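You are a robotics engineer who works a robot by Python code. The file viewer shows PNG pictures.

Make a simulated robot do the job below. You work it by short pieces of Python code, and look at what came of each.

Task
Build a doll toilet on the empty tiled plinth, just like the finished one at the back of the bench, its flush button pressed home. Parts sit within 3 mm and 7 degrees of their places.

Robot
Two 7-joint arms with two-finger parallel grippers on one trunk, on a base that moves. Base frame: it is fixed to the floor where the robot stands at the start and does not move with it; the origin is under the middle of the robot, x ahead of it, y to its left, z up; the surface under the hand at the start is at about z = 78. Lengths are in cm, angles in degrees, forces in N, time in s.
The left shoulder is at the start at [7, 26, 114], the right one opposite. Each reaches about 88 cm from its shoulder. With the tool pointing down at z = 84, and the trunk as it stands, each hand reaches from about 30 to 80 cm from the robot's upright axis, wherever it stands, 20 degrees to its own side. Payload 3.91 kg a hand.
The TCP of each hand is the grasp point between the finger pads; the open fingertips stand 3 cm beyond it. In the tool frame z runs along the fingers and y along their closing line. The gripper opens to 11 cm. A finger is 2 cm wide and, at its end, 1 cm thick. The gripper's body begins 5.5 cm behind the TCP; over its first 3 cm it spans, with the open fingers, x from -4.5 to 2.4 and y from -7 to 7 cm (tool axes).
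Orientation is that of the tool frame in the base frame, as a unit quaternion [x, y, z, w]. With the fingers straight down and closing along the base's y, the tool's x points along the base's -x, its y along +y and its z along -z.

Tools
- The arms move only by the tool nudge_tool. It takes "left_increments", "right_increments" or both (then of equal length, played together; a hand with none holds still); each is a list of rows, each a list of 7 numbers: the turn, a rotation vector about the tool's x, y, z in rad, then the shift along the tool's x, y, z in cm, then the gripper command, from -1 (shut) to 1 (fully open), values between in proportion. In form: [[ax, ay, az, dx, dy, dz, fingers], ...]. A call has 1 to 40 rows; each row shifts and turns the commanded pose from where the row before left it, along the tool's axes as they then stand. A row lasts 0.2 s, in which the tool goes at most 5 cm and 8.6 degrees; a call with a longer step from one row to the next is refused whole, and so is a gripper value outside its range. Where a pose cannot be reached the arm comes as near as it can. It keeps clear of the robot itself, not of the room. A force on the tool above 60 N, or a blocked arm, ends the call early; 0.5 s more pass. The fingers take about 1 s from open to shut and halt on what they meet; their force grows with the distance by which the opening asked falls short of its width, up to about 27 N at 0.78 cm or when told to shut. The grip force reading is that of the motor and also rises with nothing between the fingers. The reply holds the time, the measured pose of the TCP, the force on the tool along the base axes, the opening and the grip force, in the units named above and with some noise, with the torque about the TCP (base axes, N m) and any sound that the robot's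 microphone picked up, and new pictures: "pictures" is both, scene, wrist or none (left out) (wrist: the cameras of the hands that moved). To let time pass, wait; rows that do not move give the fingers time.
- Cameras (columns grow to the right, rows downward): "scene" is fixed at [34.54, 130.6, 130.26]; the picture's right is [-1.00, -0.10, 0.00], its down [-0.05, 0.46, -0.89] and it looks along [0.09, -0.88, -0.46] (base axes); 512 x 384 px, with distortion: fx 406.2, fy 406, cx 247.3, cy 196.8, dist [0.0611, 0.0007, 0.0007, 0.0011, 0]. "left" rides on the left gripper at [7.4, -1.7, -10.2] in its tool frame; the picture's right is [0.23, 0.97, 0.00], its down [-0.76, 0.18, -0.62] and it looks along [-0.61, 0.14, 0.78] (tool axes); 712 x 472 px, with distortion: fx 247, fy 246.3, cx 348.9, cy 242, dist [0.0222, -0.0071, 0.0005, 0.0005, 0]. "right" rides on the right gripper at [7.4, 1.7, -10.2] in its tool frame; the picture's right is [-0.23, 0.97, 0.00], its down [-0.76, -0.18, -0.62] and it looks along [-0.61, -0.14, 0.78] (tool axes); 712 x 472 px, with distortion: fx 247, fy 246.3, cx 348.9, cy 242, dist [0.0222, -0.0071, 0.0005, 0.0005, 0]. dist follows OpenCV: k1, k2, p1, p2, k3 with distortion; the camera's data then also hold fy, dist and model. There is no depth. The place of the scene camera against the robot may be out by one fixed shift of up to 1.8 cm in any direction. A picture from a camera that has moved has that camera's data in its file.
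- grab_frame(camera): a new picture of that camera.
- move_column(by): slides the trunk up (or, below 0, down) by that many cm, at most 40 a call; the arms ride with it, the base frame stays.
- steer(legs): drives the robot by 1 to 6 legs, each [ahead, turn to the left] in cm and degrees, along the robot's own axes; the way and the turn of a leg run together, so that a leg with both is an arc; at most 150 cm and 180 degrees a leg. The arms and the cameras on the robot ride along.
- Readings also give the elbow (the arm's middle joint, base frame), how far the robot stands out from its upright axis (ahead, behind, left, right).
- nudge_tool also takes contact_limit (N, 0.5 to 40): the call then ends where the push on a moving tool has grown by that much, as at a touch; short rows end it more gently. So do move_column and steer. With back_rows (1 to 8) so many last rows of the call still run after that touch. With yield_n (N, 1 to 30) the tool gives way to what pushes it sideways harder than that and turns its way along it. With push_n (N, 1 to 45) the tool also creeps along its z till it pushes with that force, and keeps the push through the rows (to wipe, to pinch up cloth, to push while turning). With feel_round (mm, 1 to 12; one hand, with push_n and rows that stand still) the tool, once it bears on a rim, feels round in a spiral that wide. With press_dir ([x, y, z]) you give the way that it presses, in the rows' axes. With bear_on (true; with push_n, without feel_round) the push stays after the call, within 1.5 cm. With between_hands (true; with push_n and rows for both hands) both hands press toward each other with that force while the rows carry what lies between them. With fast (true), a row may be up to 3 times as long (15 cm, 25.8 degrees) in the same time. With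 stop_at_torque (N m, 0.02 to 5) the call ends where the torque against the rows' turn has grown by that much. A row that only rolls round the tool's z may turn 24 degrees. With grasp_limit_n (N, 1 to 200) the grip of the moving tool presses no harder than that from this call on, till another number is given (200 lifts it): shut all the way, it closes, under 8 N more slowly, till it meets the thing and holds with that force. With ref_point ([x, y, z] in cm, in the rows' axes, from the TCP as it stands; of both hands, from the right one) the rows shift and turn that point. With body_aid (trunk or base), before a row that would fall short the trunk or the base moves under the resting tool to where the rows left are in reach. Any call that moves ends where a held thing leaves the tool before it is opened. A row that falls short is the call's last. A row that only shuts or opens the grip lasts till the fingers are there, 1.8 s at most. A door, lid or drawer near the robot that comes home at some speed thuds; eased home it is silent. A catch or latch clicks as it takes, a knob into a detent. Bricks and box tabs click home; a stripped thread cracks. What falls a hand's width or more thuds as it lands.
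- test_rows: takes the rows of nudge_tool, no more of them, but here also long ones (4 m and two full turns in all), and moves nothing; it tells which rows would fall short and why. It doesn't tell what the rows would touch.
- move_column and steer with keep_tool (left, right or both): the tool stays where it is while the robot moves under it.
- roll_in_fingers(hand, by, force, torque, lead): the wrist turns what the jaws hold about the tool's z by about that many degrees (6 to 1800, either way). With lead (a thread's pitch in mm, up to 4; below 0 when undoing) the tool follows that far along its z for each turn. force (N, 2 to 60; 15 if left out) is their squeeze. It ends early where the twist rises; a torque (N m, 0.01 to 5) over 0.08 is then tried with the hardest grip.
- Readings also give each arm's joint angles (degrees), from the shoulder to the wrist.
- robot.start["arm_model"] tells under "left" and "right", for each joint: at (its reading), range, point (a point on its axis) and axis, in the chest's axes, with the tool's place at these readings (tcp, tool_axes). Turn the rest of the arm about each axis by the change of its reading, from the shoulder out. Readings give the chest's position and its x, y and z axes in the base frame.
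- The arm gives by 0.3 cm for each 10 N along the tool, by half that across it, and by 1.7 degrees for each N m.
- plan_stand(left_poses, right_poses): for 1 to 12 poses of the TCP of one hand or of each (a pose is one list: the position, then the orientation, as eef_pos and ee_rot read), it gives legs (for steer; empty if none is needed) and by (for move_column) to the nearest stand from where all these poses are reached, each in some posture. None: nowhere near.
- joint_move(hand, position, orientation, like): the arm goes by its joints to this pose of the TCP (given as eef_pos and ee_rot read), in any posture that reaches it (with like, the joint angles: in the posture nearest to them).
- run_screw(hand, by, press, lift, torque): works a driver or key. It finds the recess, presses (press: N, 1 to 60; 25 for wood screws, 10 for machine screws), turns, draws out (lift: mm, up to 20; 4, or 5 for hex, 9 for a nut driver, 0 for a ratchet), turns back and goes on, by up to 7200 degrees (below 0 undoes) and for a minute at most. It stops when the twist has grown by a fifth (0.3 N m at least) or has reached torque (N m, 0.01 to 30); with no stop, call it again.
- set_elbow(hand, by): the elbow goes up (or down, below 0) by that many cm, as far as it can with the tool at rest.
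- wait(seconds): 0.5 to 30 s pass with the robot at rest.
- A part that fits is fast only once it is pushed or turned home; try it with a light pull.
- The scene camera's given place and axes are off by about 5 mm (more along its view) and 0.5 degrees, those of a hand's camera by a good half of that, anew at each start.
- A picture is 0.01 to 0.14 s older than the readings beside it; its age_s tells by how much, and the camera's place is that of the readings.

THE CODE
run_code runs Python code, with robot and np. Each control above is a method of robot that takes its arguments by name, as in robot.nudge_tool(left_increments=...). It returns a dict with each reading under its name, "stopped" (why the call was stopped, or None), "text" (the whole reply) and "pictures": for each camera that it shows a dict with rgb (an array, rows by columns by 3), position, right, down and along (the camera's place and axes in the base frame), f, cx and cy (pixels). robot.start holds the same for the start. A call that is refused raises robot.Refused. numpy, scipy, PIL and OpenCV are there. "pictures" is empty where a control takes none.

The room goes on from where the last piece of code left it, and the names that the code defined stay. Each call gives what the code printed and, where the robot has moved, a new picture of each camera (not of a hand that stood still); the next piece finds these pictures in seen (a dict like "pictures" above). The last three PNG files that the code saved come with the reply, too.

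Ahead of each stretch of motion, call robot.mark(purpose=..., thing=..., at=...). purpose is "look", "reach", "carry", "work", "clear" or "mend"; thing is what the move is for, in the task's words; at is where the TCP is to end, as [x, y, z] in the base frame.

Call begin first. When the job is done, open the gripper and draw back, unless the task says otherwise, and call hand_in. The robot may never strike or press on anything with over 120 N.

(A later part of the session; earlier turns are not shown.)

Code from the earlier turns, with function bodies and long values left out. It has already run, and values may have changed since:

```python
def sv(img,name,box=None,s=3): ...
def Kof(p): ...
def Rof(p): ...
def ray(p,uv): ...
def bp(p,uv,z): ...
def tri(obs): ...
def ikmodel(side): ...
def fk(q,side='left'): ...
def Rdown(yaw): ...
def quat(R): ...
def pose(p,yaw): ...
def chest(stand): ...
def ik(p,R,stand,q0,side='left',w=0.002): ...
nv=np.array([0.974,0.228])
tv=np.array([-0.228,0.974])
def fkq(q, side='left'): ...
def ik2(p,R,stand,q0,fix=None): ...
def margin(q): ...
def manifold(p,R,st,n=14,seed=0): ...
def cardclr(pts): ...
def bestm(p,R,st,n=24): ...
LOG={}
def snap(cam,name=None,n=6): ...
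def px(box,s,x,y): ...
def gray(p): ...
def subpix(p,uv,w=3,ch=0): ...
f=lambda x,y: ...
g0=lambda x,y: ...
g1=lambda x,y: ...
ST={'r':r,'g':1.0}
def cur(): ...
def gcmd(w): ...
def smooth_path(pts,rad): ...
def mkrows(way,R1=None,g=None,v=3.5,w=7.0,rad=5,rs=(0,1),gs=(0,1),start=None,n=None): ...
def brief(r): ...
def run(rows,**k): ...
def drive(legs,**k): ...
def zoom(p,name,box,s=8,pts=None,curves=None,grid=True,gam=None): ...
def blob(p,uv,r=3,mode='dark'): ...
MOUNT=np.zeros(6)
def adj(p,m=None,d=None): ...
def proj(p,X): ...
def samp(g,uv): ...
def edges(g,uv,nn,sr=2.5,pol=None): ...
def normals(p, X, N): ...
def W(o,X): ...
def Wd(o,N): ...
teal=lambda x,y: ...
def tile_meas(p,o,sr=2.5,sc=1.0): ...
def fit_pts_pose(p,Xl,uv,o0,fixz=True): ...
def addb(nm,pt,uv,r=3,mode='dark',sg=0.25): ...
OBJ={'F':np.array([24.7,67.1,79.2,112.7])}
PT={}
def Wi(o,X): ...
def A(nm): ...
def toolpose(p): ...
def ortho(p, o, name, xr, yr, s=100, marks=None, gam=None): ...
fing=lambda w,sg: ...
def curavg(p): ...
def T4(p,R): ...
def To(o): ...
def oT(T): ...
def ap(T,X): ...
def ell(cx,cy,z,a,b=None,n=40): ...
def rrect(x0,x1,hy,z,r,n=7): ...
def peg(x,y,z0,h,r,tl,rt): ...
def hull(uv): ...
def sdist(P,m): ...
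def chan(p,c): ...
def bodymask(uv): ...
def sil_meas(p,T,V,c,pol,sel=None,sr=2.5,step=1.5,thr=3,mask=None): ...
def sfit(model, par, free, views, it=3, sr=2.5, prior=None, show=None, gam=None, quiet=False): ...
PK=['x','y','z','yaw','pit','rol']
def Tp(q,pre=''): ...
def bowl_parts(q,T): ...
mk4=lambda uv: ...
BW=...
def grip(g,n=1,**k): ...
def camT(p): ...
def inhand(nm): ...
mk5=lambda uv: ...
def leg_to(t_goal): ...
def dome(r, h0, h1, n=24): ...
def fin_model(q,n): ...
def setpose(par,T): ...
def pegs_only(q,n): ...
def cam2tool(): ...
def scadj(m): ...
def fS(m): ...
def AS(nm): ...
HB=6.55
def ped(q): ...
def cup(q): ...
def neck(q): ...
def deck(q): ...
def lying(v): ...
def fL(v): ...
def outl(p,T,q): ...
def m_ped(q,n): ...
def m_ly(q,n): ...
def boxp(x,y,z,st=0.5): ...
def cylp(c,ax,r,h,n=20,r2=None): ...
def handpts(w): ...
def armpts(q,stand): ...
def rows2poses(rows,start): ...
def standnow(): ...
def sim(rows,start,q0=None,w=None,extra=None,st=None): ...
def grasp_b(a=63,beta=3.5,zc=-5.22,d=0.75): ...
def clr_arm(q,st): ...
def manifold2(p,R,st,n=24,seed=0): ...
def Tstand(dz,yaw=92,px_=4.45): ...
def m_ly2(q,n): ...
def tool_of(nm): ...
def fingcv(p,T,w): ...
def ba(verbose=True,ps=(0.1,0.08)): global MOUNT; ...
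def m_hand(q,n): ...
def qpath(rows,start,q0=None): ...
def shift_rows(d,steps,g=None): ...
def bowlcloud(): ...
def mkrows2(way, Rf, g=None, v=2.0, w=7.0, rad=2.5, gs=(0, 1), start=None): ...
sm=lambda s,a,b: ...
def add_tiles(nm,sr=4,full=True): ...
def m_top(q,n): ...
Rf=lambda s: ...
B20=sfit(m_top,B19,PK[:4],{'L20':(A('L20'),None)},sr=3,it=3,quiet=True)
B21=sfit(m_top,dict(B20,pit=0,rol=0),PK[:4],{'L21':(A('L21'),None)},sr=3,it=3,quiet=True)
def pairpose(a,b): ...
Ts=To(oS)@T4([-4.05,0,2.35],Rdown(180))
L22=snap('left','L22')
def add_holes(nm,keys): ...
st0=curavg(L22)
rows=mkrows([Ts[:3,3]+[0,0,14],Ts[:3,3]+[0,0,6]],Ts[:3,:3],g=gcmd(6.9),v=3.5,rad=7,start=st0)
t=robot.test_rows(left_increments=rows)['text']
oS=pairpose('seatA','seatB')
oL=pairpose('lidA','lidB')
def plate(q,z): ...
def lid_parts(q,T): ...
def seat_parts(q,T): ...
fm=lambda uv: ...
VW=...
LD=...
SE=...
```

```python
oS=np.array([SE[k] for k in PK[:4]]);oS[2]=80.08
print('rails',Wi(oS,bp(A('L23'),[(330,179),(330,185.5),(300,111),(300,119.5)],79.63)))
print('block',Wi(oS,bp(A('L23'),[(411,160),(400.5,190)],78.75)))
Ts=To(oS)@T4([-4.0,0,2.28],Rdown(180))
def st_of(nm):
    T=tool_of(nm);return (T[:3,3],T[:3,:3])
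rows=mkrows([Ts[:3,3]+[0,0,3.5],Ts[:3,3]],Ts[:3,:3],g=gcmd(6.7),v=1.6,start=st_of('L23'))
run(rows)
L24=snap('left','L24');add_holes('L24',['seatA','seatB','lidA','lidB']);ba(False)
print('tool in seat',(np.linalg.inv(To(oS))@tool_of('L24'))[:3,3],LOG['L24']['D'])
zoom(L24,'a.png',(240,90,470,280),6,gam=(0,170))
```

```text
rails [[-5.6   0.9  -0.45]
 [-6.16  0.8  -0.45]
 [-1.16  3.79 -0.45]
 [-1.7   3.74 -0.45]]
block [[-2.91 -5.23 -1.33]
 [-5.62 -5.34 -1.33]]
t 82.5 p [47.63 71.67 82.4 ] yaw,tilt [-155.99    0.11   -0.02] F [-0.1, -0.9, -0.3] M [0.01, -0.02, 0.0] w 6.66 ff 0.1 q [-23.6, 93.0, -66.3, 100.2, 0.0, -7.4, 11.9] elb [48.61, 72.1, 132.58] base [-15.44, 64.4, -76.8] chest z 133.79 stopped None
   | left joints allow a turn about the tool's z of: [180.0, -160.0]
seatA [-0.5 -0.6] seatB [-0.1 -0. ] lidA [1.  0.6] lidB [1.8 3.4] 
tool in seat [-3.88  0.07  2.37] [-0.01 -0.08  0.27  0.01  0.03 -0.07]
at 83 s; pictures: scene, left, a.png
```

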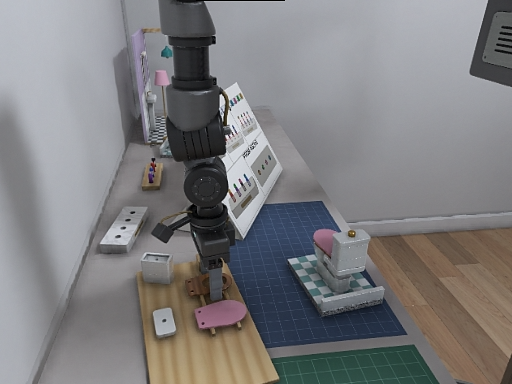

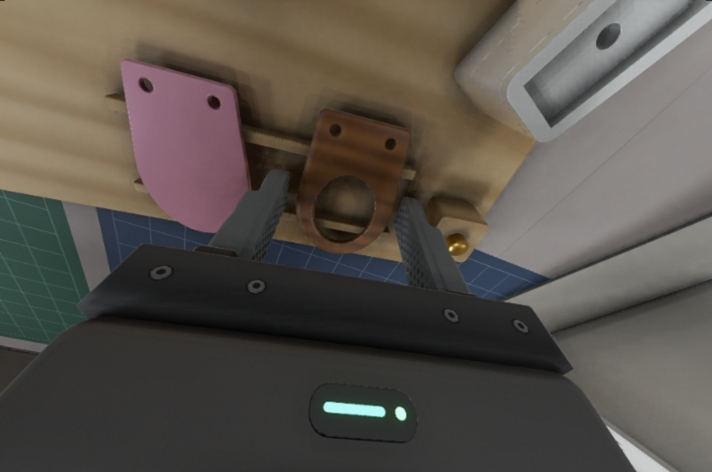

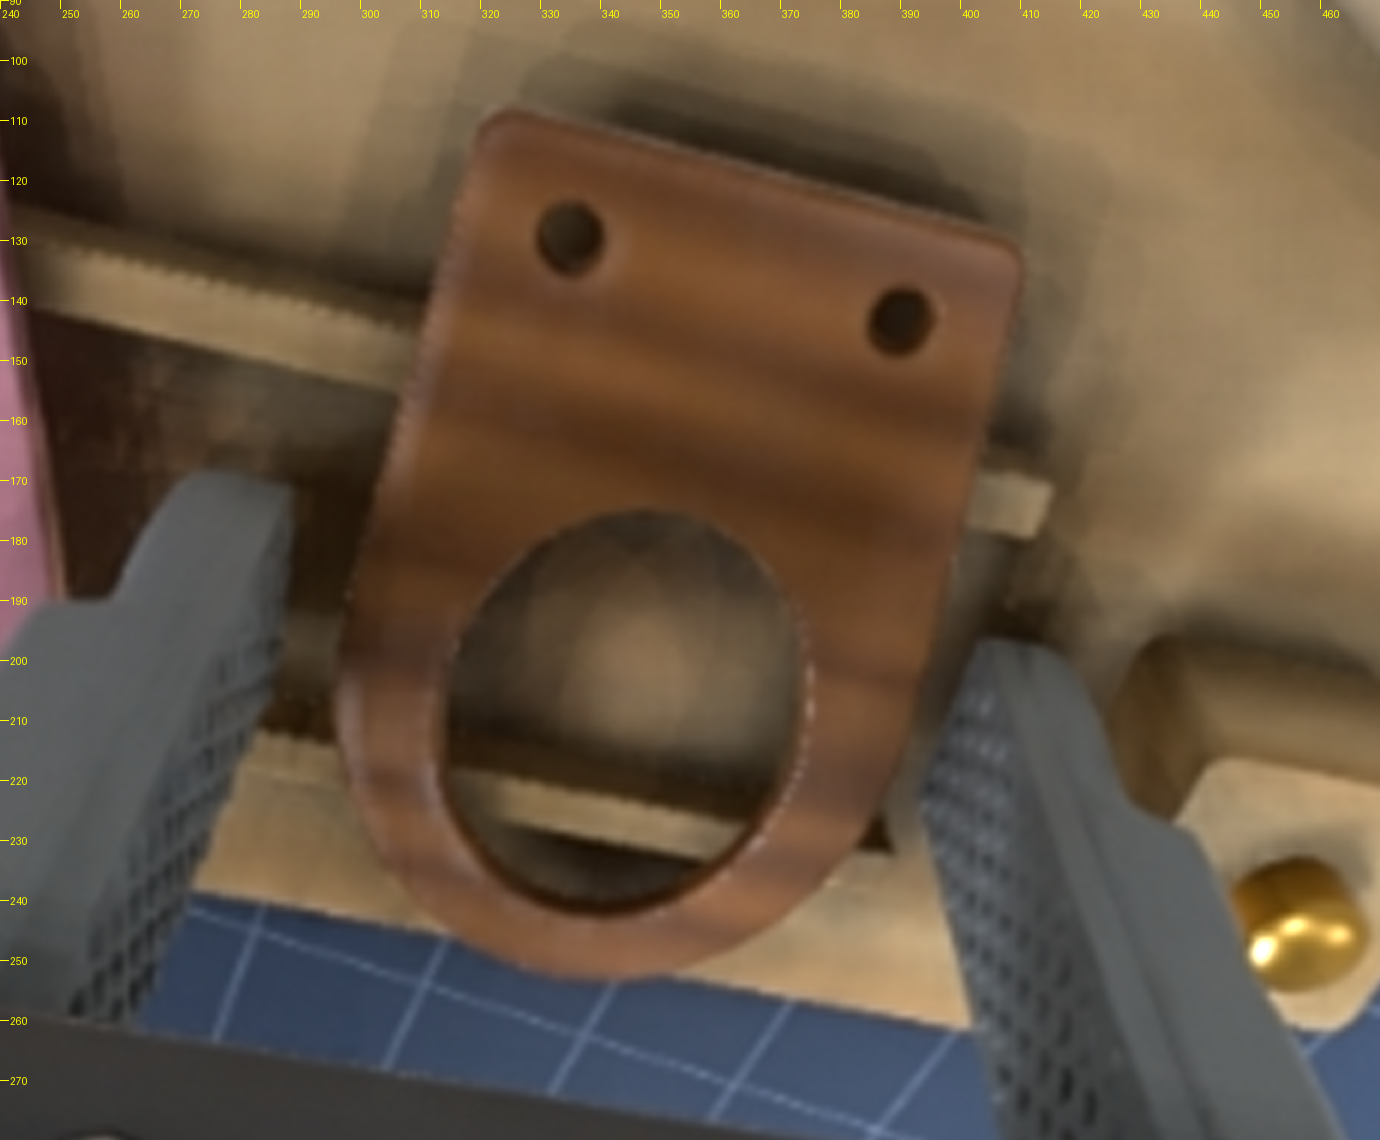

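```python
run([[0,0,0,0,0,0,gcmd(w)] for w in(6.0,5.4)]+[[0,0,0,0,0,0,-1.0]])
L25=snap('left','L25');add_holes('L25',['lidA','lidB']);ba(False)
fmh=lambda uv:~(((uv[:,0]<302)&(uv[:,1]>166)&(uv[:,1]<225))|((uv[:,0]>380)&(uv[:,1]>190)))
def seat_parts(q,T): return [(T,ell(0,s*q['hy'],0,q['hr'],n=24),'r',1,None) for s in(1,-1)]+[(T,np.vstack([plate(q,-0.03),plate(q,-q['th'])]),'gr',1,None),(T,ell(q['ic'],0,-0.02,q['ia'],q['ib']),'gr',-1,lambda X:X[:,0]>-5)]
SE.update(ic=-4.4,ia=2.4,ib=1.8)
SE=sfit(lambda q,n:seat_parts(q,Tp(q)),SE,PK[:4]+['hy','hr','oa','ob','bk','bw','ic','ia','ib'],{'L24':(A('L24'),None),'L23':(A('L23'),fm),'L22':(A('L22'),None),'L2':(A('L2'),None),'L6':VW['L6']},sr=3.5,quiet=True)
S25=sfit(lambda q,n:seat_parts(q,Tp(q)),SE,PK[:4],{'L25':(A('L25'),fmh)},sr=4,it=4,show={'a.png':('L25',(240,90,470,280),6)},gam=(0,170))
Tt_s=np.linalg.inv(tool_of('L25'))@Tp(S25);print(np.linalg.inv(Tt_s)[:3,3])
```

```text
t 84.1 p [47.79 71.59 82.43] yaw,tilt [-155.99    0.11   -0.02] F [-0.2, 0.2, -0.6] M [0.02, 0.01, 0.0] w 5.64 ff 26.7 q [-23.6, 93.0, -66.3, 100.1, 0.0, -7.3, 11.9] elb [48.61, 72.1, 132.58] base [-15.44, 64.4, -76.8] chest z 133.79 stopped None
   | left joints allow a turn about the tool's z of: [180.0, -160.0]
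lidA [ 0.5 -1.5] lidB [0.8 0.9] 
{'x': '51.186(0.004)', 'y': '73.152(0.003)', 'z': '80.026(0.012)', 'yaw': '23.660(0.037)', 'hy': '1.408(0.003)', 'hr': '0.273(0.002)', 'oa': '3.579(0.009)', 'ob': '2.873(0.004)', 'bk': '0.747(0.004)', 'bw': '2.277(0.003)', 'ic': '-4.384(0.026)', 'ia': '2.304(0.028)', 'ib': '1.771(0.006)'}
   L25 0 25 med 0.13 sd 0.15
   L25 1 24 med 0.00 sd 0.18
   L25 2 182 med 0.04 sd 0.25
   L25 3 73 med 0.07 sd 0.31
{'x': '51.298(0.002)', 'y': '73.248(0.002)', 'z': '80.012(0.006)', 'yaw': '23.581(0.047)'}
[-3.89 -0.    2.35]
at 84 s; pictures: scene, left, a.png
```

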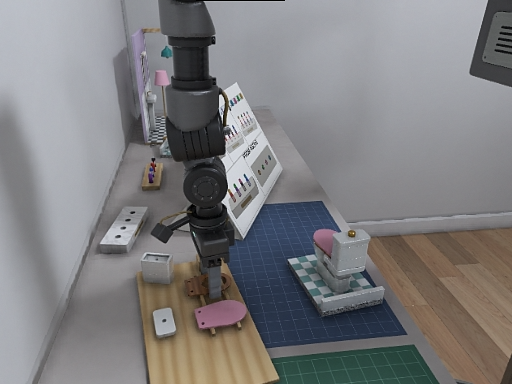

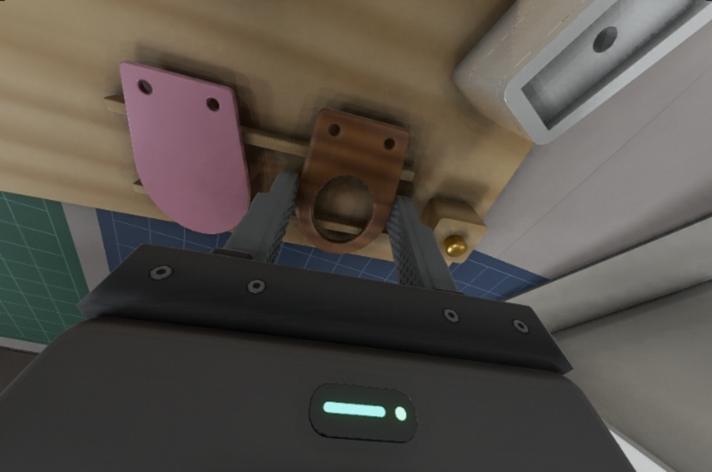

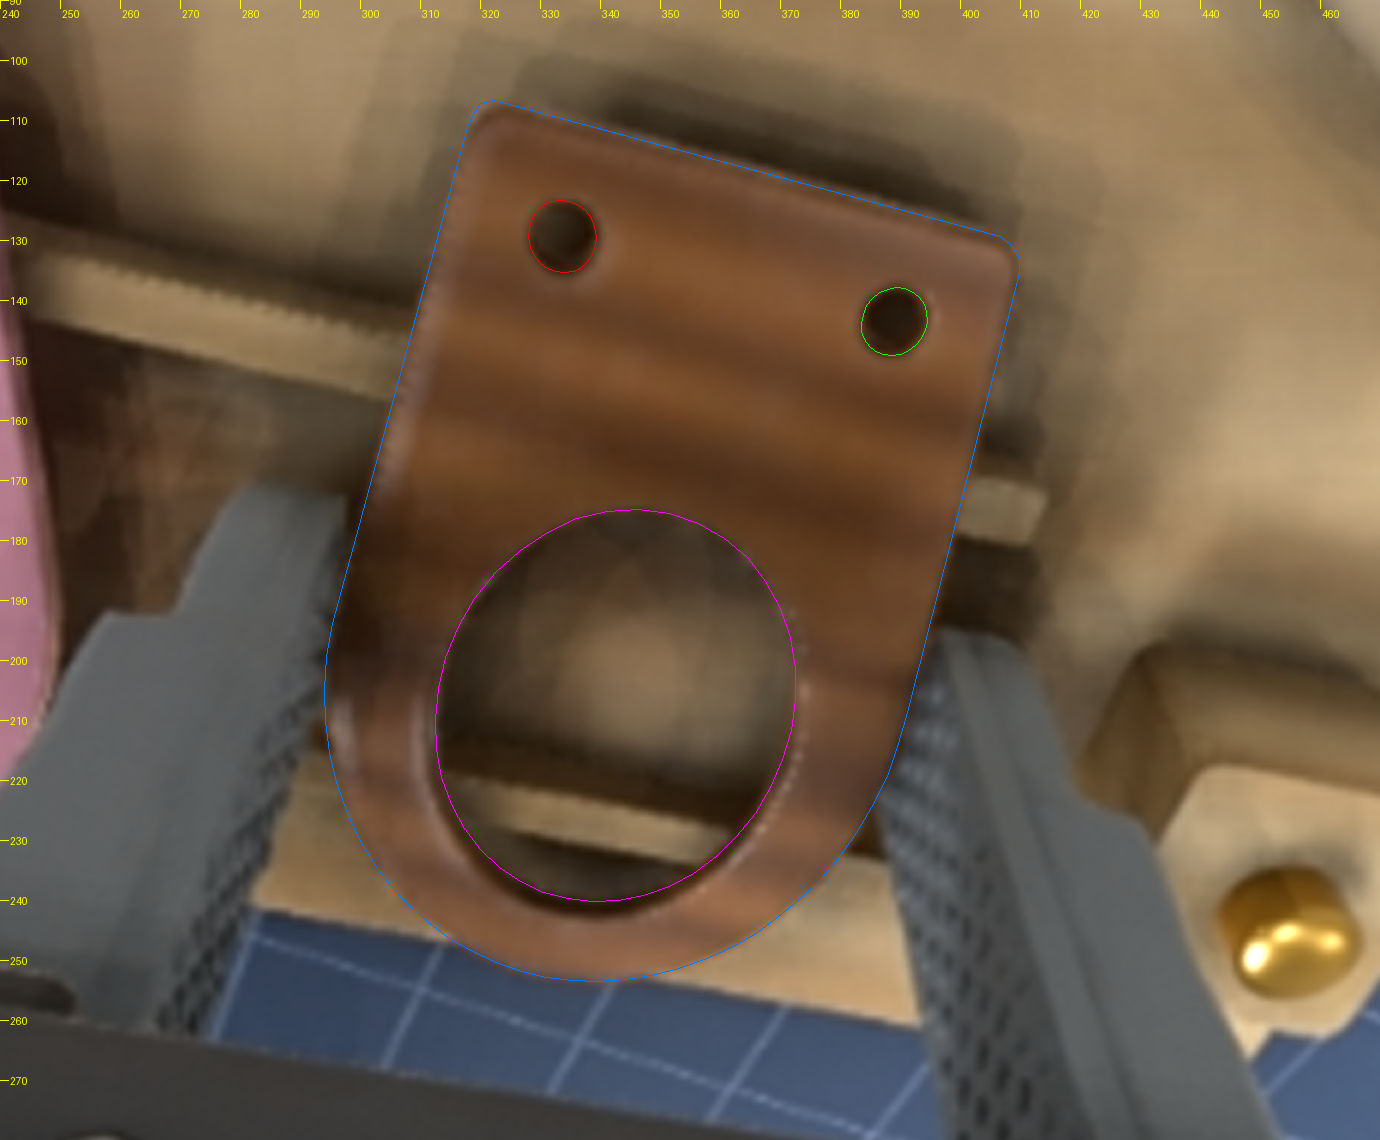

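```python
def nt(n,t,z): return np.r_[n*nv+t*tv,z]
def base_nt(): 
    x,y,h=ST['r']['robot x, y, heading'];return np.dot([x,y],nv),np.dot([x,y],tv),h
def lift_and_go(nm,R1,z=112,t_goal=8,n=65,ahead=16,extra=None):
    st0=st_of(nm);p0=st0[0];bn,bt,h=base_nt()
    rows=mkrows([p0+[0,0,14],nt(n,bt-ahead,z)],R1,v=3.0,w=6,rad=10,rs=(0.2,1),start=st0)
    sim(rows[3:],rows2poses(rows,st0)[2][:2],w=ST['r']['left_grip_width'],extra=extra);t=robot.test_rows(left_increments=rows)['text'];print(t)
    assert t.startswith('every')
    r=run(rows);assert r['stopped'] is None and r['left_grip_width']>0.5
    bn,bt,h=base_nt();r=drive([[float(bt-t_goal),0]]);return r
TB=To(OBJ['E'])@To([1.93,0,HB,0])
Tseat_goal=TB@To([0,0,0.45,0])@np.linalg.inv(Tt_s)
robot.mark(purpose='carry',thing='toilet seat',at=[float(v) for v in Tseat_goal[:3,3]])
lift_and_go('L25',Tseat_goal[:3,:3])
L26=snap('left','L26')
S26=sfit(lambda q,n:seat_parts(q,Tp(q))[:2],setpose(SE,tool_of('L26')@Tt_s),PK[:4],{'L26':(A('L26'),fmh)},sr=3,it=3,quiet=True)
print(oT(np.linalg.inv(tool_of('L26')@Tt_s)@Tp(S26)))
```

```text
n 10 q [-24. 141. -77. 119.  16.  18.   6.] margin 6 {}
every row is in reach
t 87.2 p [ 51.72  63.56 112.  ] yaw,tilt [-176.45    0.01    0.23] F [-0.6, -0.3, 0.4] M [0.01, 0.0, 0.0] w 5.64 ff 26.7 q [-23.1, 141.7, -75.0, 120.0, 13.7, 17.3, 6.4] elb [39.22, 58.83, 159.23] base [-15.44, 64.41, -76.8] chest z 133.76 stopped None
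   | left joints allow a turn about the tool's z of: [180.0, -170.0]
t 90.6 p [ 65.38   7.19 112.19] yaw,tilt [-176.68   -0.11    0.23] F [0.7, -0.2, -0.2] M [-0.01, 0.0, 0.03] w 5.64 ff 26.5 q [-23.1, 141.7, -75.0, 119.9, 13.8, 17.4, 5.9] elb [53.06, 1.98, 159.23] base [-1.83, 7.81, -76.2] chest z 133.71 stopped None
{'x': '69.254(0.012)', 'y': '7.548(0.006)', 'z': '109.917(0.040)', 'yaw': '2.003(0.230)'}
[ 0.06  0.03  0.15 -0.8  -0.   -0.  ]
at 91 s; pictures: scene, right, left
```

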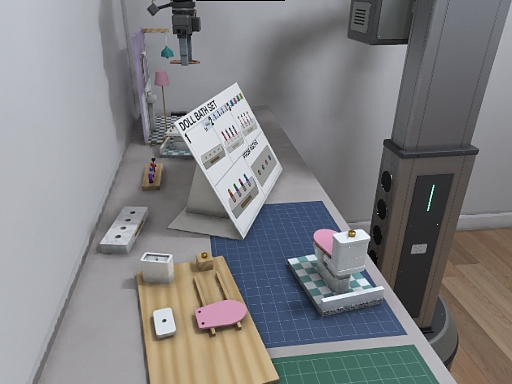

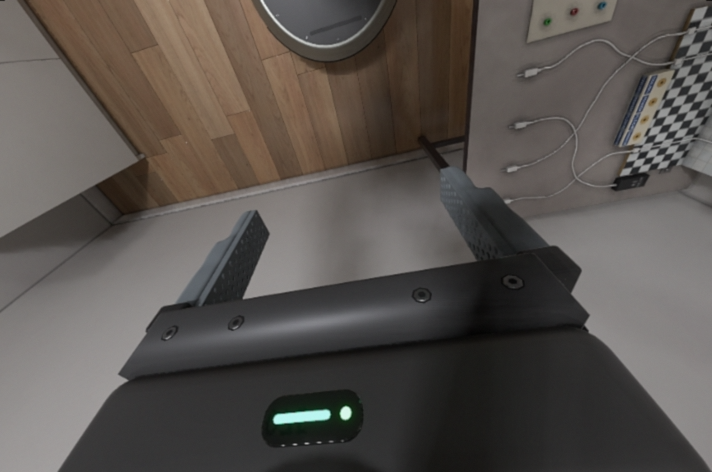

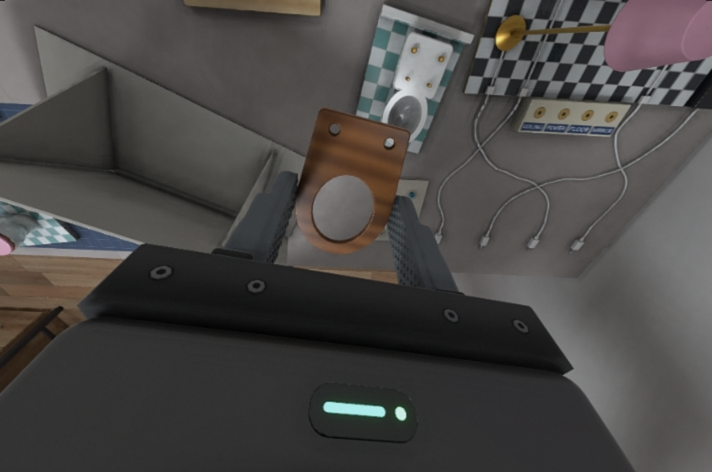

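```python
def m_seat_out(q,n): return seat_parts(q,Tp(q))[2:]
S26=sfit(m_seat_out,setpose(SE,tool_of('L26')@Tt_s),PK[:4],{'L26':(A('L26'),fmh)},sr=3,it=3,quiet=True)
print(oT(np.linalg.inv(tool_of('L26')@Tt_s)@Tp(S26)))
add_tiles('L26',full=False)
Tgoal=TB@To([0,0,2.15,0])@np.linalg.inv(Tt_s);g=Tgoal[:3,3];st0=st_of('L26')
rows=mkrows([g+[0,0,8],g],Tgoal[:3,:3],v=2.4,rad=7,start=st0);sim(rows,st0)
t=robot.test_rows(left_increments=rows)['text'];print(t);assert t.startswith('every')
run(rows)
L27=snap('left','L27');add_tiles('L27',full=False)
def m_pegs(q,n): return bowl_parts(q,Tp(q))[2:4]
B27=sfit(m_pegs,setpose(BW,TB),PK[:4],{'L27':(A('L27'),None)},sr=3,it=3,quiet=True,prior={'z':0.03})
S27=sfit(m_seat_out,setpose(SE,tool_of('L27')@Tt_s),PK[:4],{'L27':(A('L27'),fmh)},sr=3,it=3,quiet=True)
print('bowl in plinth',oT(np.linalg.inv(To(OBJ['E']))@Tp(B27)))
print('seat in bowl',oT(np.linalg.inv(Tp(B27))@Tp(S27)),oT(np.linalg.inv(Tp(B27))@tool_of('L27')@Tt_s))
def cvs(p,parts): return [np.vstack([c,c[:1]]) for c in[hull(proj(p,ap(a[0],a[1])))[0] for a in parts]]
zoom(L27,'a.png',(270,40,450,200),7,curves=cvs(A('L27'),bowl_parts(B27,Tp(B27))[:4]+seat_parts(S27,Tp(S27))))
```

```text
{'x': '69.193(0.003)', 'y': '7.516(0.003)', 'z': '109.749(0.006)', 'yaw': '2.738(0.049)'}
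[ 0.   -0.   -0.01 -0.06 -0.   -0.  ]
L26 tiles 61 of 63 rms 0.11 D [-0.02 -0.01  0.01 -0.    0.02  0.  ]
n 12 q [-59. 119. -30. 100.   2.   4.  14.] margin 6 {}
every row is in reach
t 93.5 p [67.61 -0.21 90.47] yaw,tilt [-176.68   -0.11    0.23] F [0.3, 0.1, 0.3] M [-0.02, 0.0, 0.02] w 5.64 ff 26.3 q [-51.5, 112.8, -27.4, 100.0, -8.9, 4.0, 9.3] elb [62.61, 3.7, 139.83] base [-1.83, 7.82, -76.2] chest z 133.67 stopped None
   | left joints allow a turn about the tool's z of: [190.0, -170.0]
L27 tiles 29 of 30 rms 0.1 D [ 0.02  0.01 -0.    0.01 -0.04  0.02]
{'x': '71.211(0.005)', 'y': '0.085(0.008)', 'z': '85.736(0.031)', 'yaw': '2.918(0.145)'}
{'x': '71.286(0.002)', 'y': '0.080(0.003)', 'z': '88.043(0.006)', 'yaw': '2.869(0.049)'}
bowl in plinth [ 1.98 -0.03  6.34  0.28  0.    0.  ]
seat in bowl [ 0.07 -0.01  2.31 -0.05 -0.05  0.27] [ 0.08 -0.01  2.33 -0.11 -0.05  0.27]
at 93 s; pictures: scene, left, a.png
```

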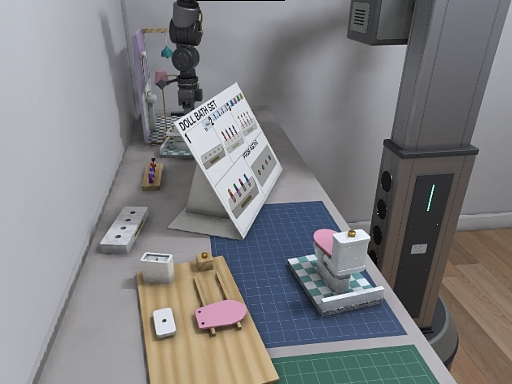

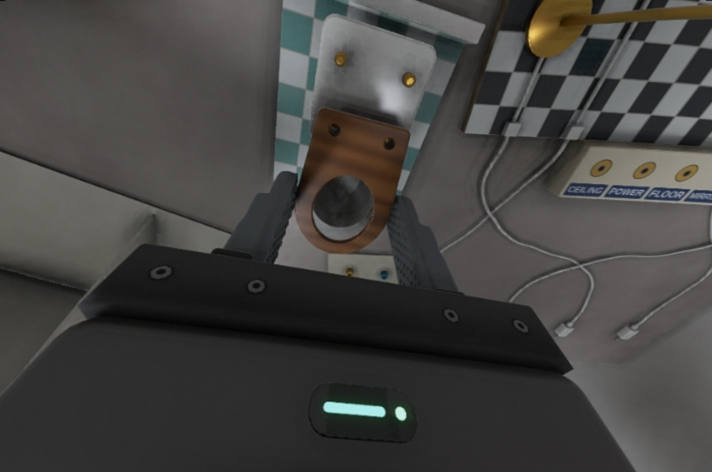

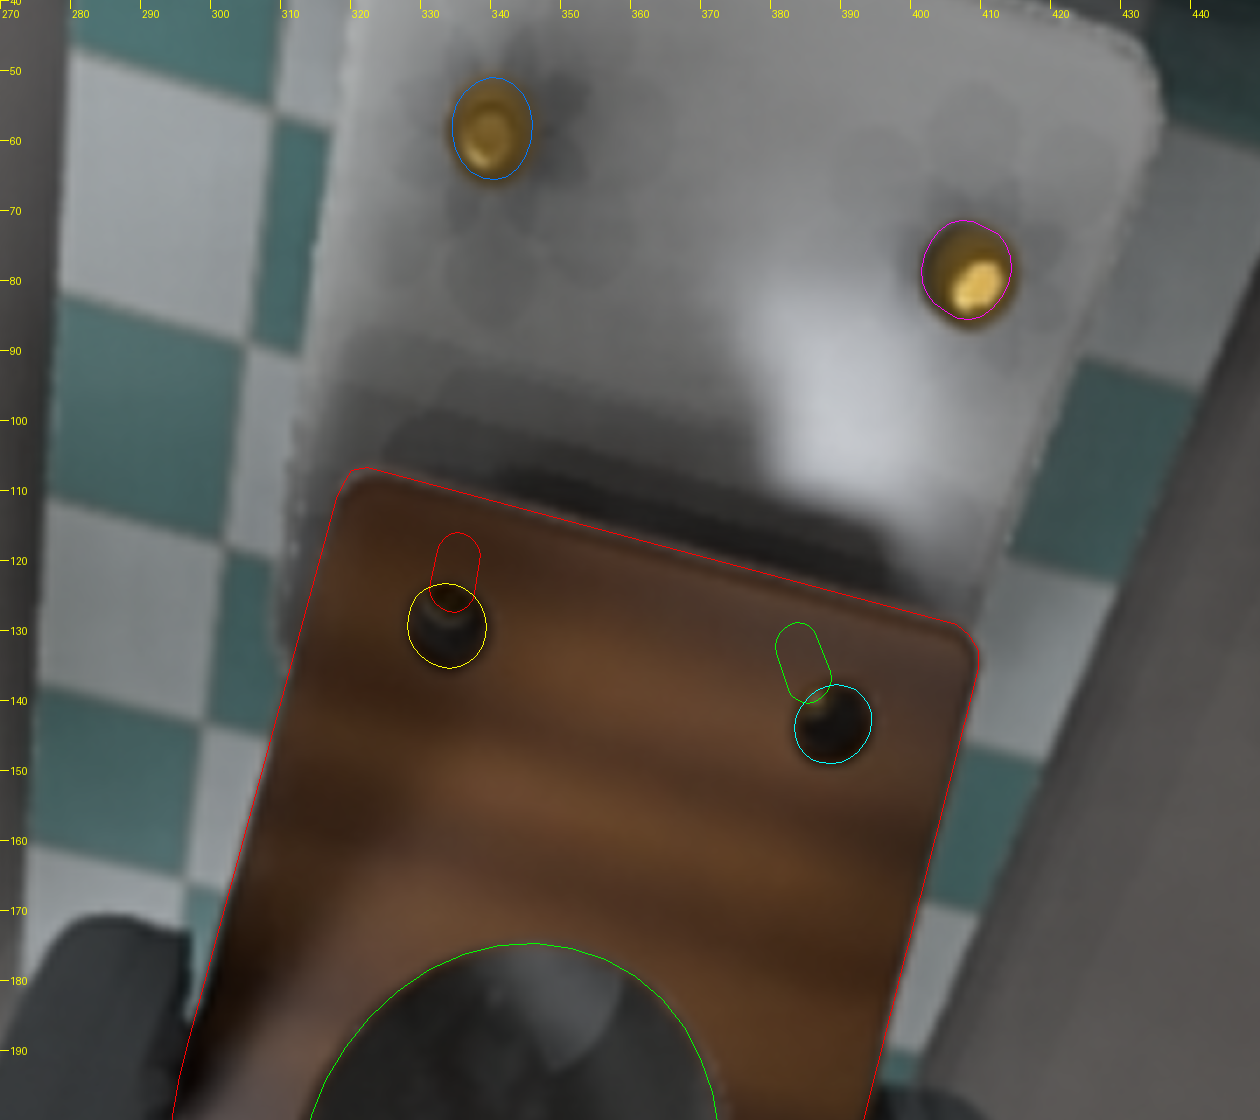

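```python
def world_rows(ds,g=None):
    p,R=cur();return [[0,0,0,*map(float,R.T@np.array(d,float)),ST['g'] if g is None else g] for d in ds]
run(world_rows([(-0.08,0.01,-0.2),(0,0,-0.25),(0,0,-0.25),(0,0,-0.25),(0,0,-0.2),(0,0,-0.15),(0,0,-0.12),(0,0,-0.1),(0,0,-0.08)]),contact_limit=4)
L28=snap('left','L28');add_tiles('L28',full=False)
B28=sfit(m_pegs,setpose(BW,TB),['x','y','yaw'],{'L28':(A('L28'),None)},sr=3,it=3,quiet=True)
S28=sfit(m_seat_out,setpose(SE,tool_of('L28')@Tt_s),PK[:5],{'L28':(A('L28'),fmh)},sr=3,it=3,quiet=True)
print('seat in bowl',oT(np.linalg.inv(Tp(B28))@Tp(S28)),oT(np.linalg.inv(Tp(B28))@tool_of('L28')@Tt_s))
zoom(L28,'a.png',(270,60,450,260),6,gam=(0,170))
```

```text
t 96.1 p [67.33 -0.21 88.93] yaw,tilt [-176.68   -0.11    0.23] F [-0.1, -0.2, 0.4] M [0.0, 0.01, 0.01] w 5.64 ff 26.9 q [-50.1, 106.4, -20.7, 98.0, -18.0, 2.7, 4.8] elb [63.03, 6.65, 137.75] base [-1.83, 7.82, -76.2] chest z 133.66 stopped stopped in row 9 (left hand): the force on the tool changed by as much as was asked; the commanded pose now lies on the row's line, as far along as the tool got
   | left joints allow a turn about the tool's z of: [180.0, -170.0]
   | stopped in row 9 (left hand): the force on the tool changed by as much as was asked; the commanded pose now lies on the row's line, as far along as the tool got
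L28 tiles 28 of 30 rms 0.17 D [-0.03 -0.04  0.   -0.02  0.08  0.09]
{'x': '71.153(0.003)', 'y': '0.082(0.005)', 'yaw': '2.651(0.084)'}
{'x': '71.161(0.003)', 'y': '0.067(0.003)', 'z': '86.664(0.012)', 'yaw': '2.877(0.047)', 'pit': '-0.435(0.089)'}
seat in bowl [ 0.01 -0.02  0.72  0.23 -0.44  0.35] [ 0.01 -0.01  0.71  0.11 -0.15  0.35]
at 96 s; pictures: scene, left, a.png
```

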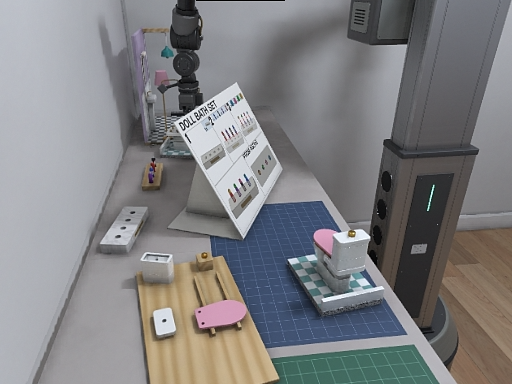

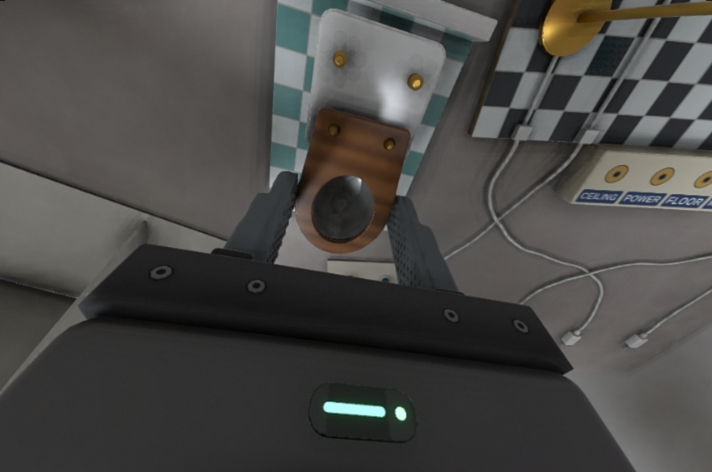

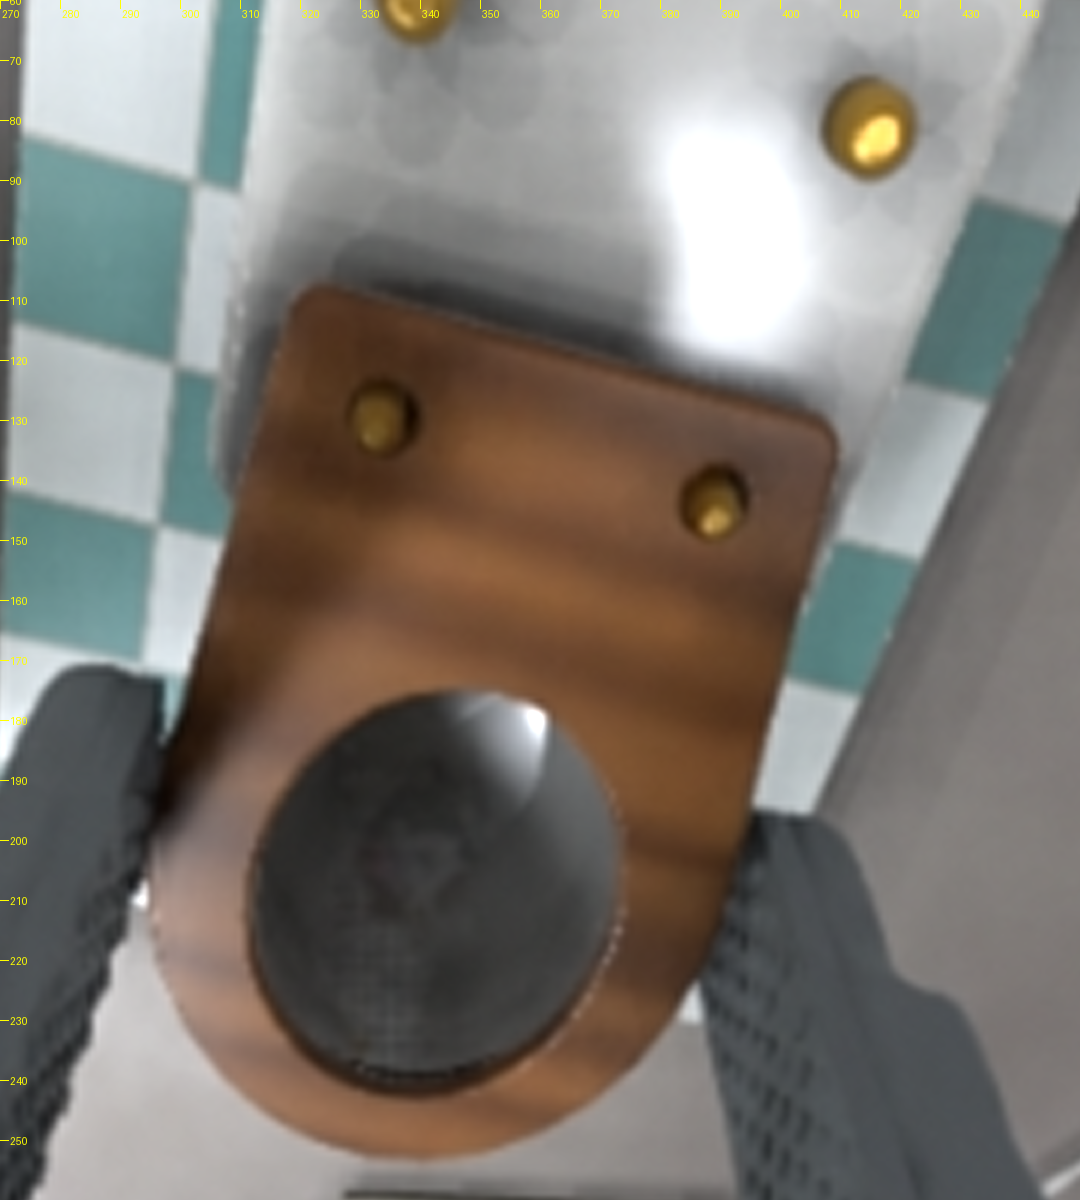

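```python
robot.mark(purpose='clear',thing='toilet seat',at=[65,0,112])
run([[0,0,0,0,0,0,gcmd(w)] for w in(5.4,6.0,6.9)])
L29=snap('left','L29');add_tiles('L29',full=False)
B29=sfit(m_pegs,setpose(BW,TB),['x','y','yaw'],{'L29':(A('L29'),None)},sr=3,it=3,quiet=True)
S29=sfit(m_seat_out,setpose(SE,TB@To([0,0,0.45,0])),PK[:4],{'L29':(A('L29'),None)},sr=3,it=3,quiet=True,show={'a.png':('L29',(270,60,450,260),6)},gam=(0,170))
print('seat in bowl',oT(np.linalg.inv(Tp(B29))@Tp(S29)),'bowl',oT(np.linalg.inv(To(OBJ['E']))@Tp(B29)))
```

```text
t 98.1 p [67.26 -0.34 88.99] yaw,tilt [-176.79   -0.01   -0.23] F [-0.5, 0.2, -1.0] M [0.05, -0.03, -0.04] w 6.93 ff 0.0 q [-49.6, 106.2, -21.1, 98.2, -17.6, 2.6, 4.7] elb [63.1, 7.13, 137.77] base [-1.83, 7.82, -76.2] chest z 133.66 stopped None
   | left joints allow a turn about the tool's z of: [190.0, -170.0]
L29 tiles 27 of 29 rms 0.11 D [-0.04 -0.04  0.04 -0.07  0.05  0.07]
{'x': '71.154(0.003)', 'y': '0.080(0.005)', 'yaw': '2.596(0.091)'}
{'x': '71.147(0.002)', 'y': '0.076(0.003)', 'z': '86.364(0.005)', 'yaw': '3.156(0.045)'}
seat in bowl [-0.01 -0.    0.41  0.56  0.    0.  ] bowl [ 1.92 -0.04  6.55 -0.05  0.    0.  ]
at 98 s; pictures: scene, left, a.png
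```

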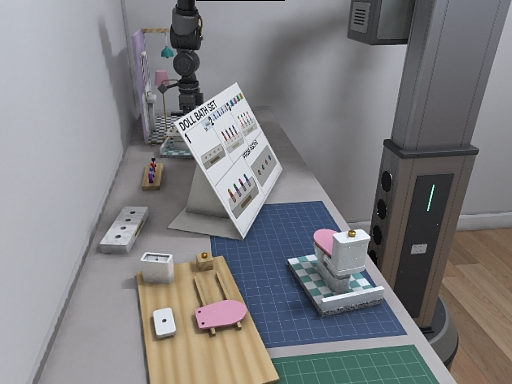

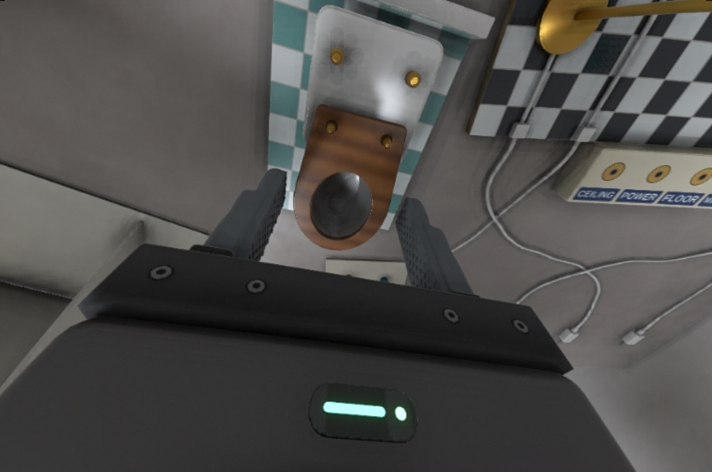

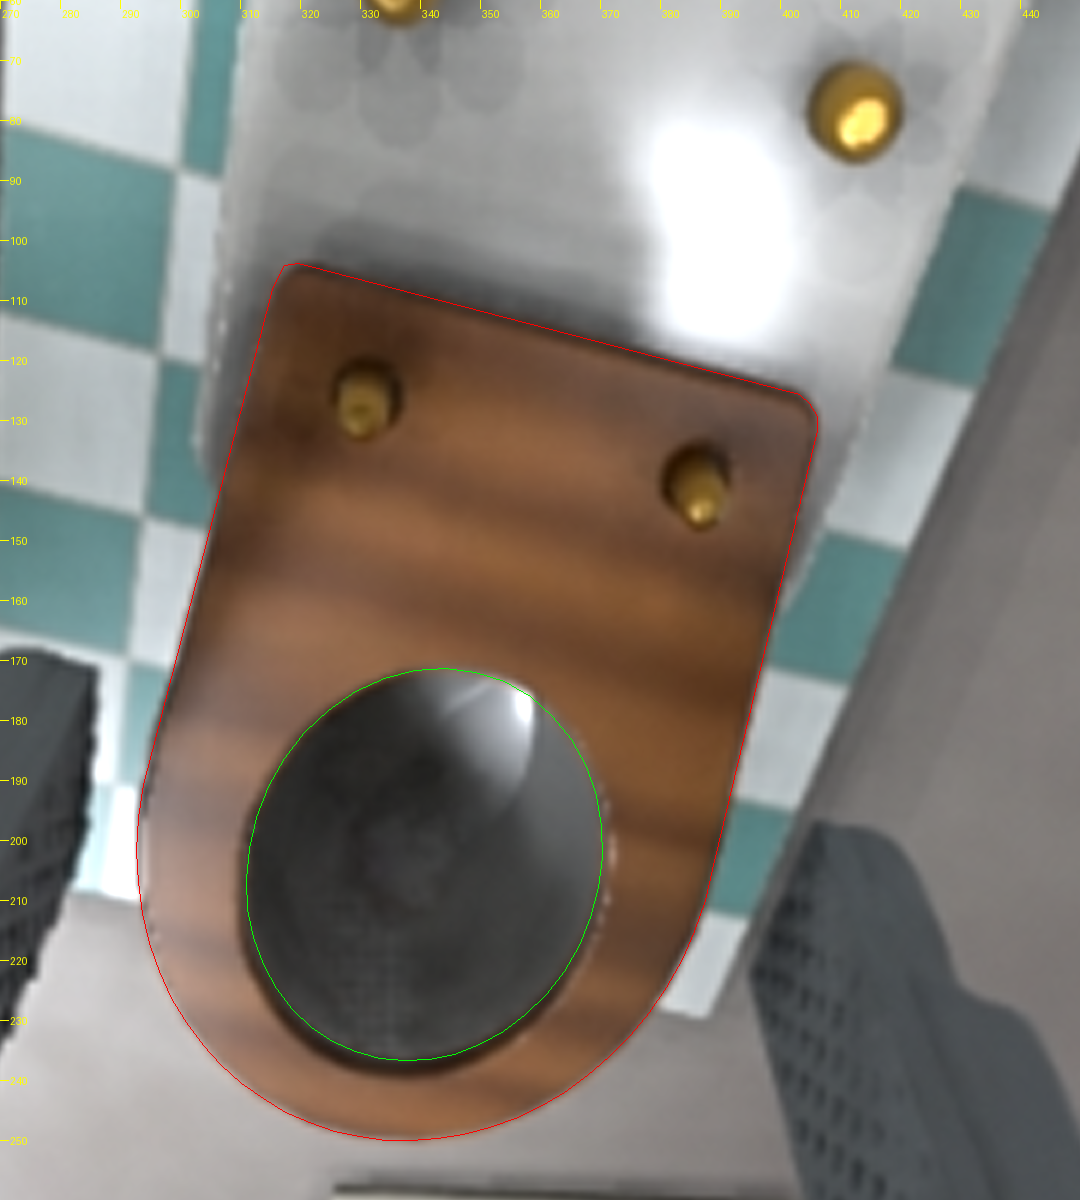

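```python
def clear_and_back(nm,R1,w,t_goal,thing,at,z=112,n=65,ahead=14):
    st0=st_of(nm);p0=st0[0];bn,bt,h=base_nt()
    rows=mkrows([p0+[0,0,14],nt(n,bt-ahead,z)],R1,g=gcmd(w),v=3.5,w=7,rad=10,rs=(0.35,1),gs=(0.3,1),start=st0)
    sim(rows,st0);t=robot.test_rows(left_increments=rows)['text'];print(t);assert t.startswith('every')
    r=run(rows);assert r['stopped'] is None
    snap('left',nm+'u')
    robot.mark(purpose='reach',thing=thing,at=[float(v) for v in at])
    bn,bt,h=base_nt();return drive([[float(bt-t_goal),0]])
oL=np.array([LD[k] for k in PK[:4]]);oL[2]=80.03
Gl=T4([-4.0,0,2.35],Rdown(180));Ts=To(oL)@Gl
clear_and_back('L29',Ts[:3,:3],6.9,68,'toilet lid',Ts[:3,3])
L30=snap('left','L30');add_holes('L30',['lidA','lidB','clid','cist'])
st0=curavg(L30)
rows=mkrows([Ts[:3,3]+[0,0,15],Ts[:3,3]+[0,0,5.5]],Ts[:3,:3],v=3.5,rad=8,start=st0)
t=robot.test_rows(left_increments=rows)['text'];print(t);sim(rows,st0);assert t.startswith('every')
run(rows);L31=snap('left','L31');add_holes('L31',['lidA','lidB','clid']);ba(False)
LD=sfit(lambda q,n:lid_parts(q,Tp(q)),LD,PK[:4]+['hy','hr','oa','ob','bk','bw'],{'L31':(A('L31'),fm),'L30':(A('L30'),None),'L24':(A('L24'),lambda uv:~((uv[:,0]>215)&(uv[:,1]>185))),'L23':(A('L23'),fm),'L2':(A('L2'),None),'L6':(A('L6'),None)},show={'a.png':('L31',(250,20,460,230),6)},quiet=True)
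```

```text
n 10 q [ -6. 138. -74. 121.  -5.  17.  20.] margin 9 {}
every row is in reach
t 100.7 p [ 64.82   8.81 111.92] yaw,tilt [-156.68   -0.2     0.16] F [0.2, -0.7, -0.1] M [0.0, -0.01, 0.02] w 6.93 ff 0.0 q [-6.5, 138.2, -74.0, 121.3, -4.5, 16.4, 20.2] elb [52.88, 9.95, 159.81] base [-1.83, 7.82, -76.2] chest z 133.64 stopped None
   | left joints allow a turn about the tool's z of: [190.0, -150.0]
t 104.0 p [ 50.63  66.83 111.91] yaw,tilt [-156.68   -0.22    0.05] F [0.0, 0.2, -0.2] M [-0.02, -0.03, 0.0] w 6.93 ff 0.0 q [-6.5, 138.2, -74.0, 121.2, -4.5, 16.4, 20.2] elb [38.81, 67.89, 159.77] base [-15.5, 65.79, -76.6] chest z 133.62 stopped None
lidA [ 0.3 -0.2] lidB [ 0.3 -0.4] clid [0.8 1.6] cist [0.3 0.2] 
every row is in reach
n 11 q [   3.  100. -106.  110.   13.  -10.    5.] margin 10 {}
t 107.0 p [44.25 79.06 87.71] yaw,tilt [-156.68   -0.18    0.27] F [0.0, -0.1, 0.6] M [0.01, 0.01, -0.01] w 6.93 ff 0.0 q [2.8, 100.1, -105.4, 110.2, 12.4, -9.9, 4.8] elb [47.76, 74.6, 137.4] base [-15.5, 65.77, -76.9] chest z 133.71 stopped None
   | left joints allow a turn about the tool's z of: [180.0, -170.0]
lidA [-0.6  0.4] lidB [-0.8 -0.3] Traceback (most recent call last):
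  File "code60", line 17, in <module>
    run(rows);L31=snap('left','L31');add_holes('L31',['lidA','lidB','clid']);ba(False)
                                     ~~~~~~~~~^^^^^^^^^^^^^^^^^^^^^^^^^^^^^^
  File "code52", line 9, in add_holes
    c=blob(LOG[nm],u,rad+1,'dark');c=addb(nm,pt,c,rad,'dark');print(pt,(c-u).round(1),end=' ')
  File "code13", line 25, in blob
    w=(v-(co[0]+co[1]*(xs-c[0])+co[2]*(ys-c[1])));w=np.clip(w-0.15*w[d<r].max(),0,None)*np.clip(r+0.5-d,0,1)
                                                                   ~~~~~~~~~~^^
ValueError: zero-size array to reduction operation maximum which has no identity
at 107 s; pictures: scene, right, left
```

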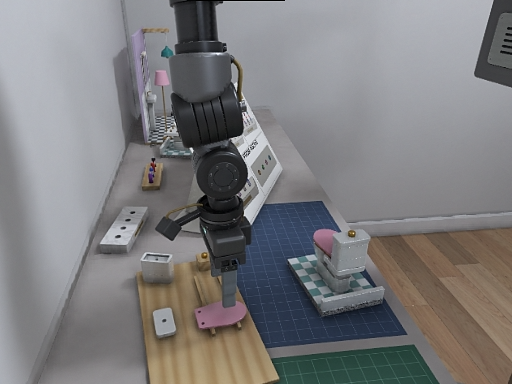

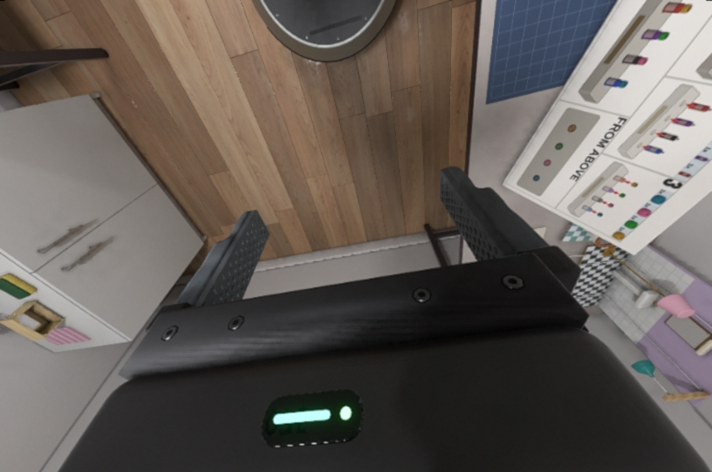

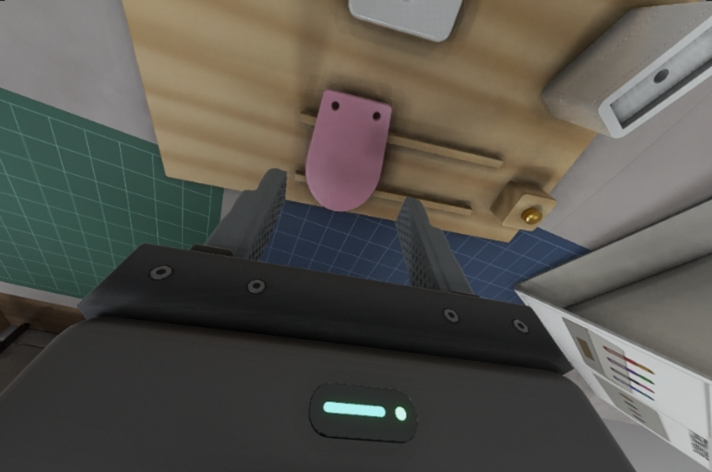

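```python
_ah=add_holes
def add_holes(nm,keys): _ah(nm,[k for k in keys if (lambda u:14<u[0]<698 and 14<u[1]<260)(proj(A(nm),PT[k])[0])])
add_holes('L31',['cist']);ba(False)
LD=sfit(lambda q,n:lid_parts(q,Tp(q)),LD,PK[:4]+['hy','hr','oa','ob','bk','bw'],{'L31':(A('L31'),fm),'L30':(A('L30'),None),'L24':(A('L24'),lambda uv:~((uv[:,0]>215)&(uv[:,1]>185))),'L23':(A('L23'),fm),'L2':(A('L2'),None),'L6':(A('L6'),None)},quiet=True)
Ts=Tp(LD)@T4([-4.0,0,2.35],Rdown(180));print(Ts[:3,3])
assert abs(LD['z']-80.05)<0.12
rows=mkrows([Ts[:3,3]+[0,0,3.2],Ts[:3,3]],Ts[:3,:3],g=gcmd(6.7),v=1.6,start=st_of('L31'))
run(rows)
L32=snap('left','L32');add_holes('L32',['lidA','lidB','cist']);ba(False)
D32=sfit(lambda q,n:lid_parts(q,Tp(q)),LD,PK[:4],{'L32':(A('L32'),None)},sr=3,quiet=True)
rel=(np.linalg.inv(Tp(D32))@tool_of('L32'))[:3,3];print('tool in lid',rel)
if 2.15<rel[2]<2.48 and abs(rel[1])<0.25:
    run([[0,0,0,0,0,0,gcmd(w)] for w in(6.0,5.4)]+[[0,0,0,0,0,0,-1.0]])
    L33=snap('left','L33')
    D33=sfit(lambda q,n:lid_parts(q,Tp(q)),setpose(LD,tool_of('L33')@np.linalg.inv(tool_of('L32'))@Tp(D32)),PK[:4],{'L33':(A('L33'),fmh)},sr=4,it=4,show={'a.png':('L33',(240,90,470,280),6)})
    Tt_l=np.linalg.inv(tool_of('L33'))@Tp(D33);print(np.linalg.inv(Tt_l)[:3,3])
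```

```text
cist [ 2.  -1.5] 
{'x': '47.671(0.004)', 'y': '80.758(0.002)', 'z': '80.099(0.004)', 'yaw': '23.829(0.039)', 'hy': '1.392(0.004)', 'hr': '0.241(0.003)', 'oa': '3.499(0.009)', 'ob': '2.874(0.003)', 'bk': '0.765(0.005)', 'bw': '2.253(0.003)'}
[44.01 79.14 82.45]
t 108.5 p [44.23 79.18 82.62] yaw,tilt [-155.76    0.02    0.11] F [1.0, 0.1, 0.9] M [-0.01, 0.0, -0.02] w 6.69 ff 0.1 q [2.4, 92.0, -105.7, 102.4, 13.4, -10.1, 7.7] elb [47.73, 74.42, 131.92] base [-15.5, 65.77, -76.9] chest z 133.71 stopped None
   | left joints allow a turn about the tool's z of: [180.0, -160.0]
lidA [ 2.6 -2.8] lidB [ 2.1 -3.5] 
{'x': '47.634(0.003)', 'y': '80.744(0.003)', 'z': '80.105(0.009)', 'yaw': '23.963(0.055)'}
tool in lid [-3.93  0.05  2.51]
at 108 s; pictures: scene, left
```

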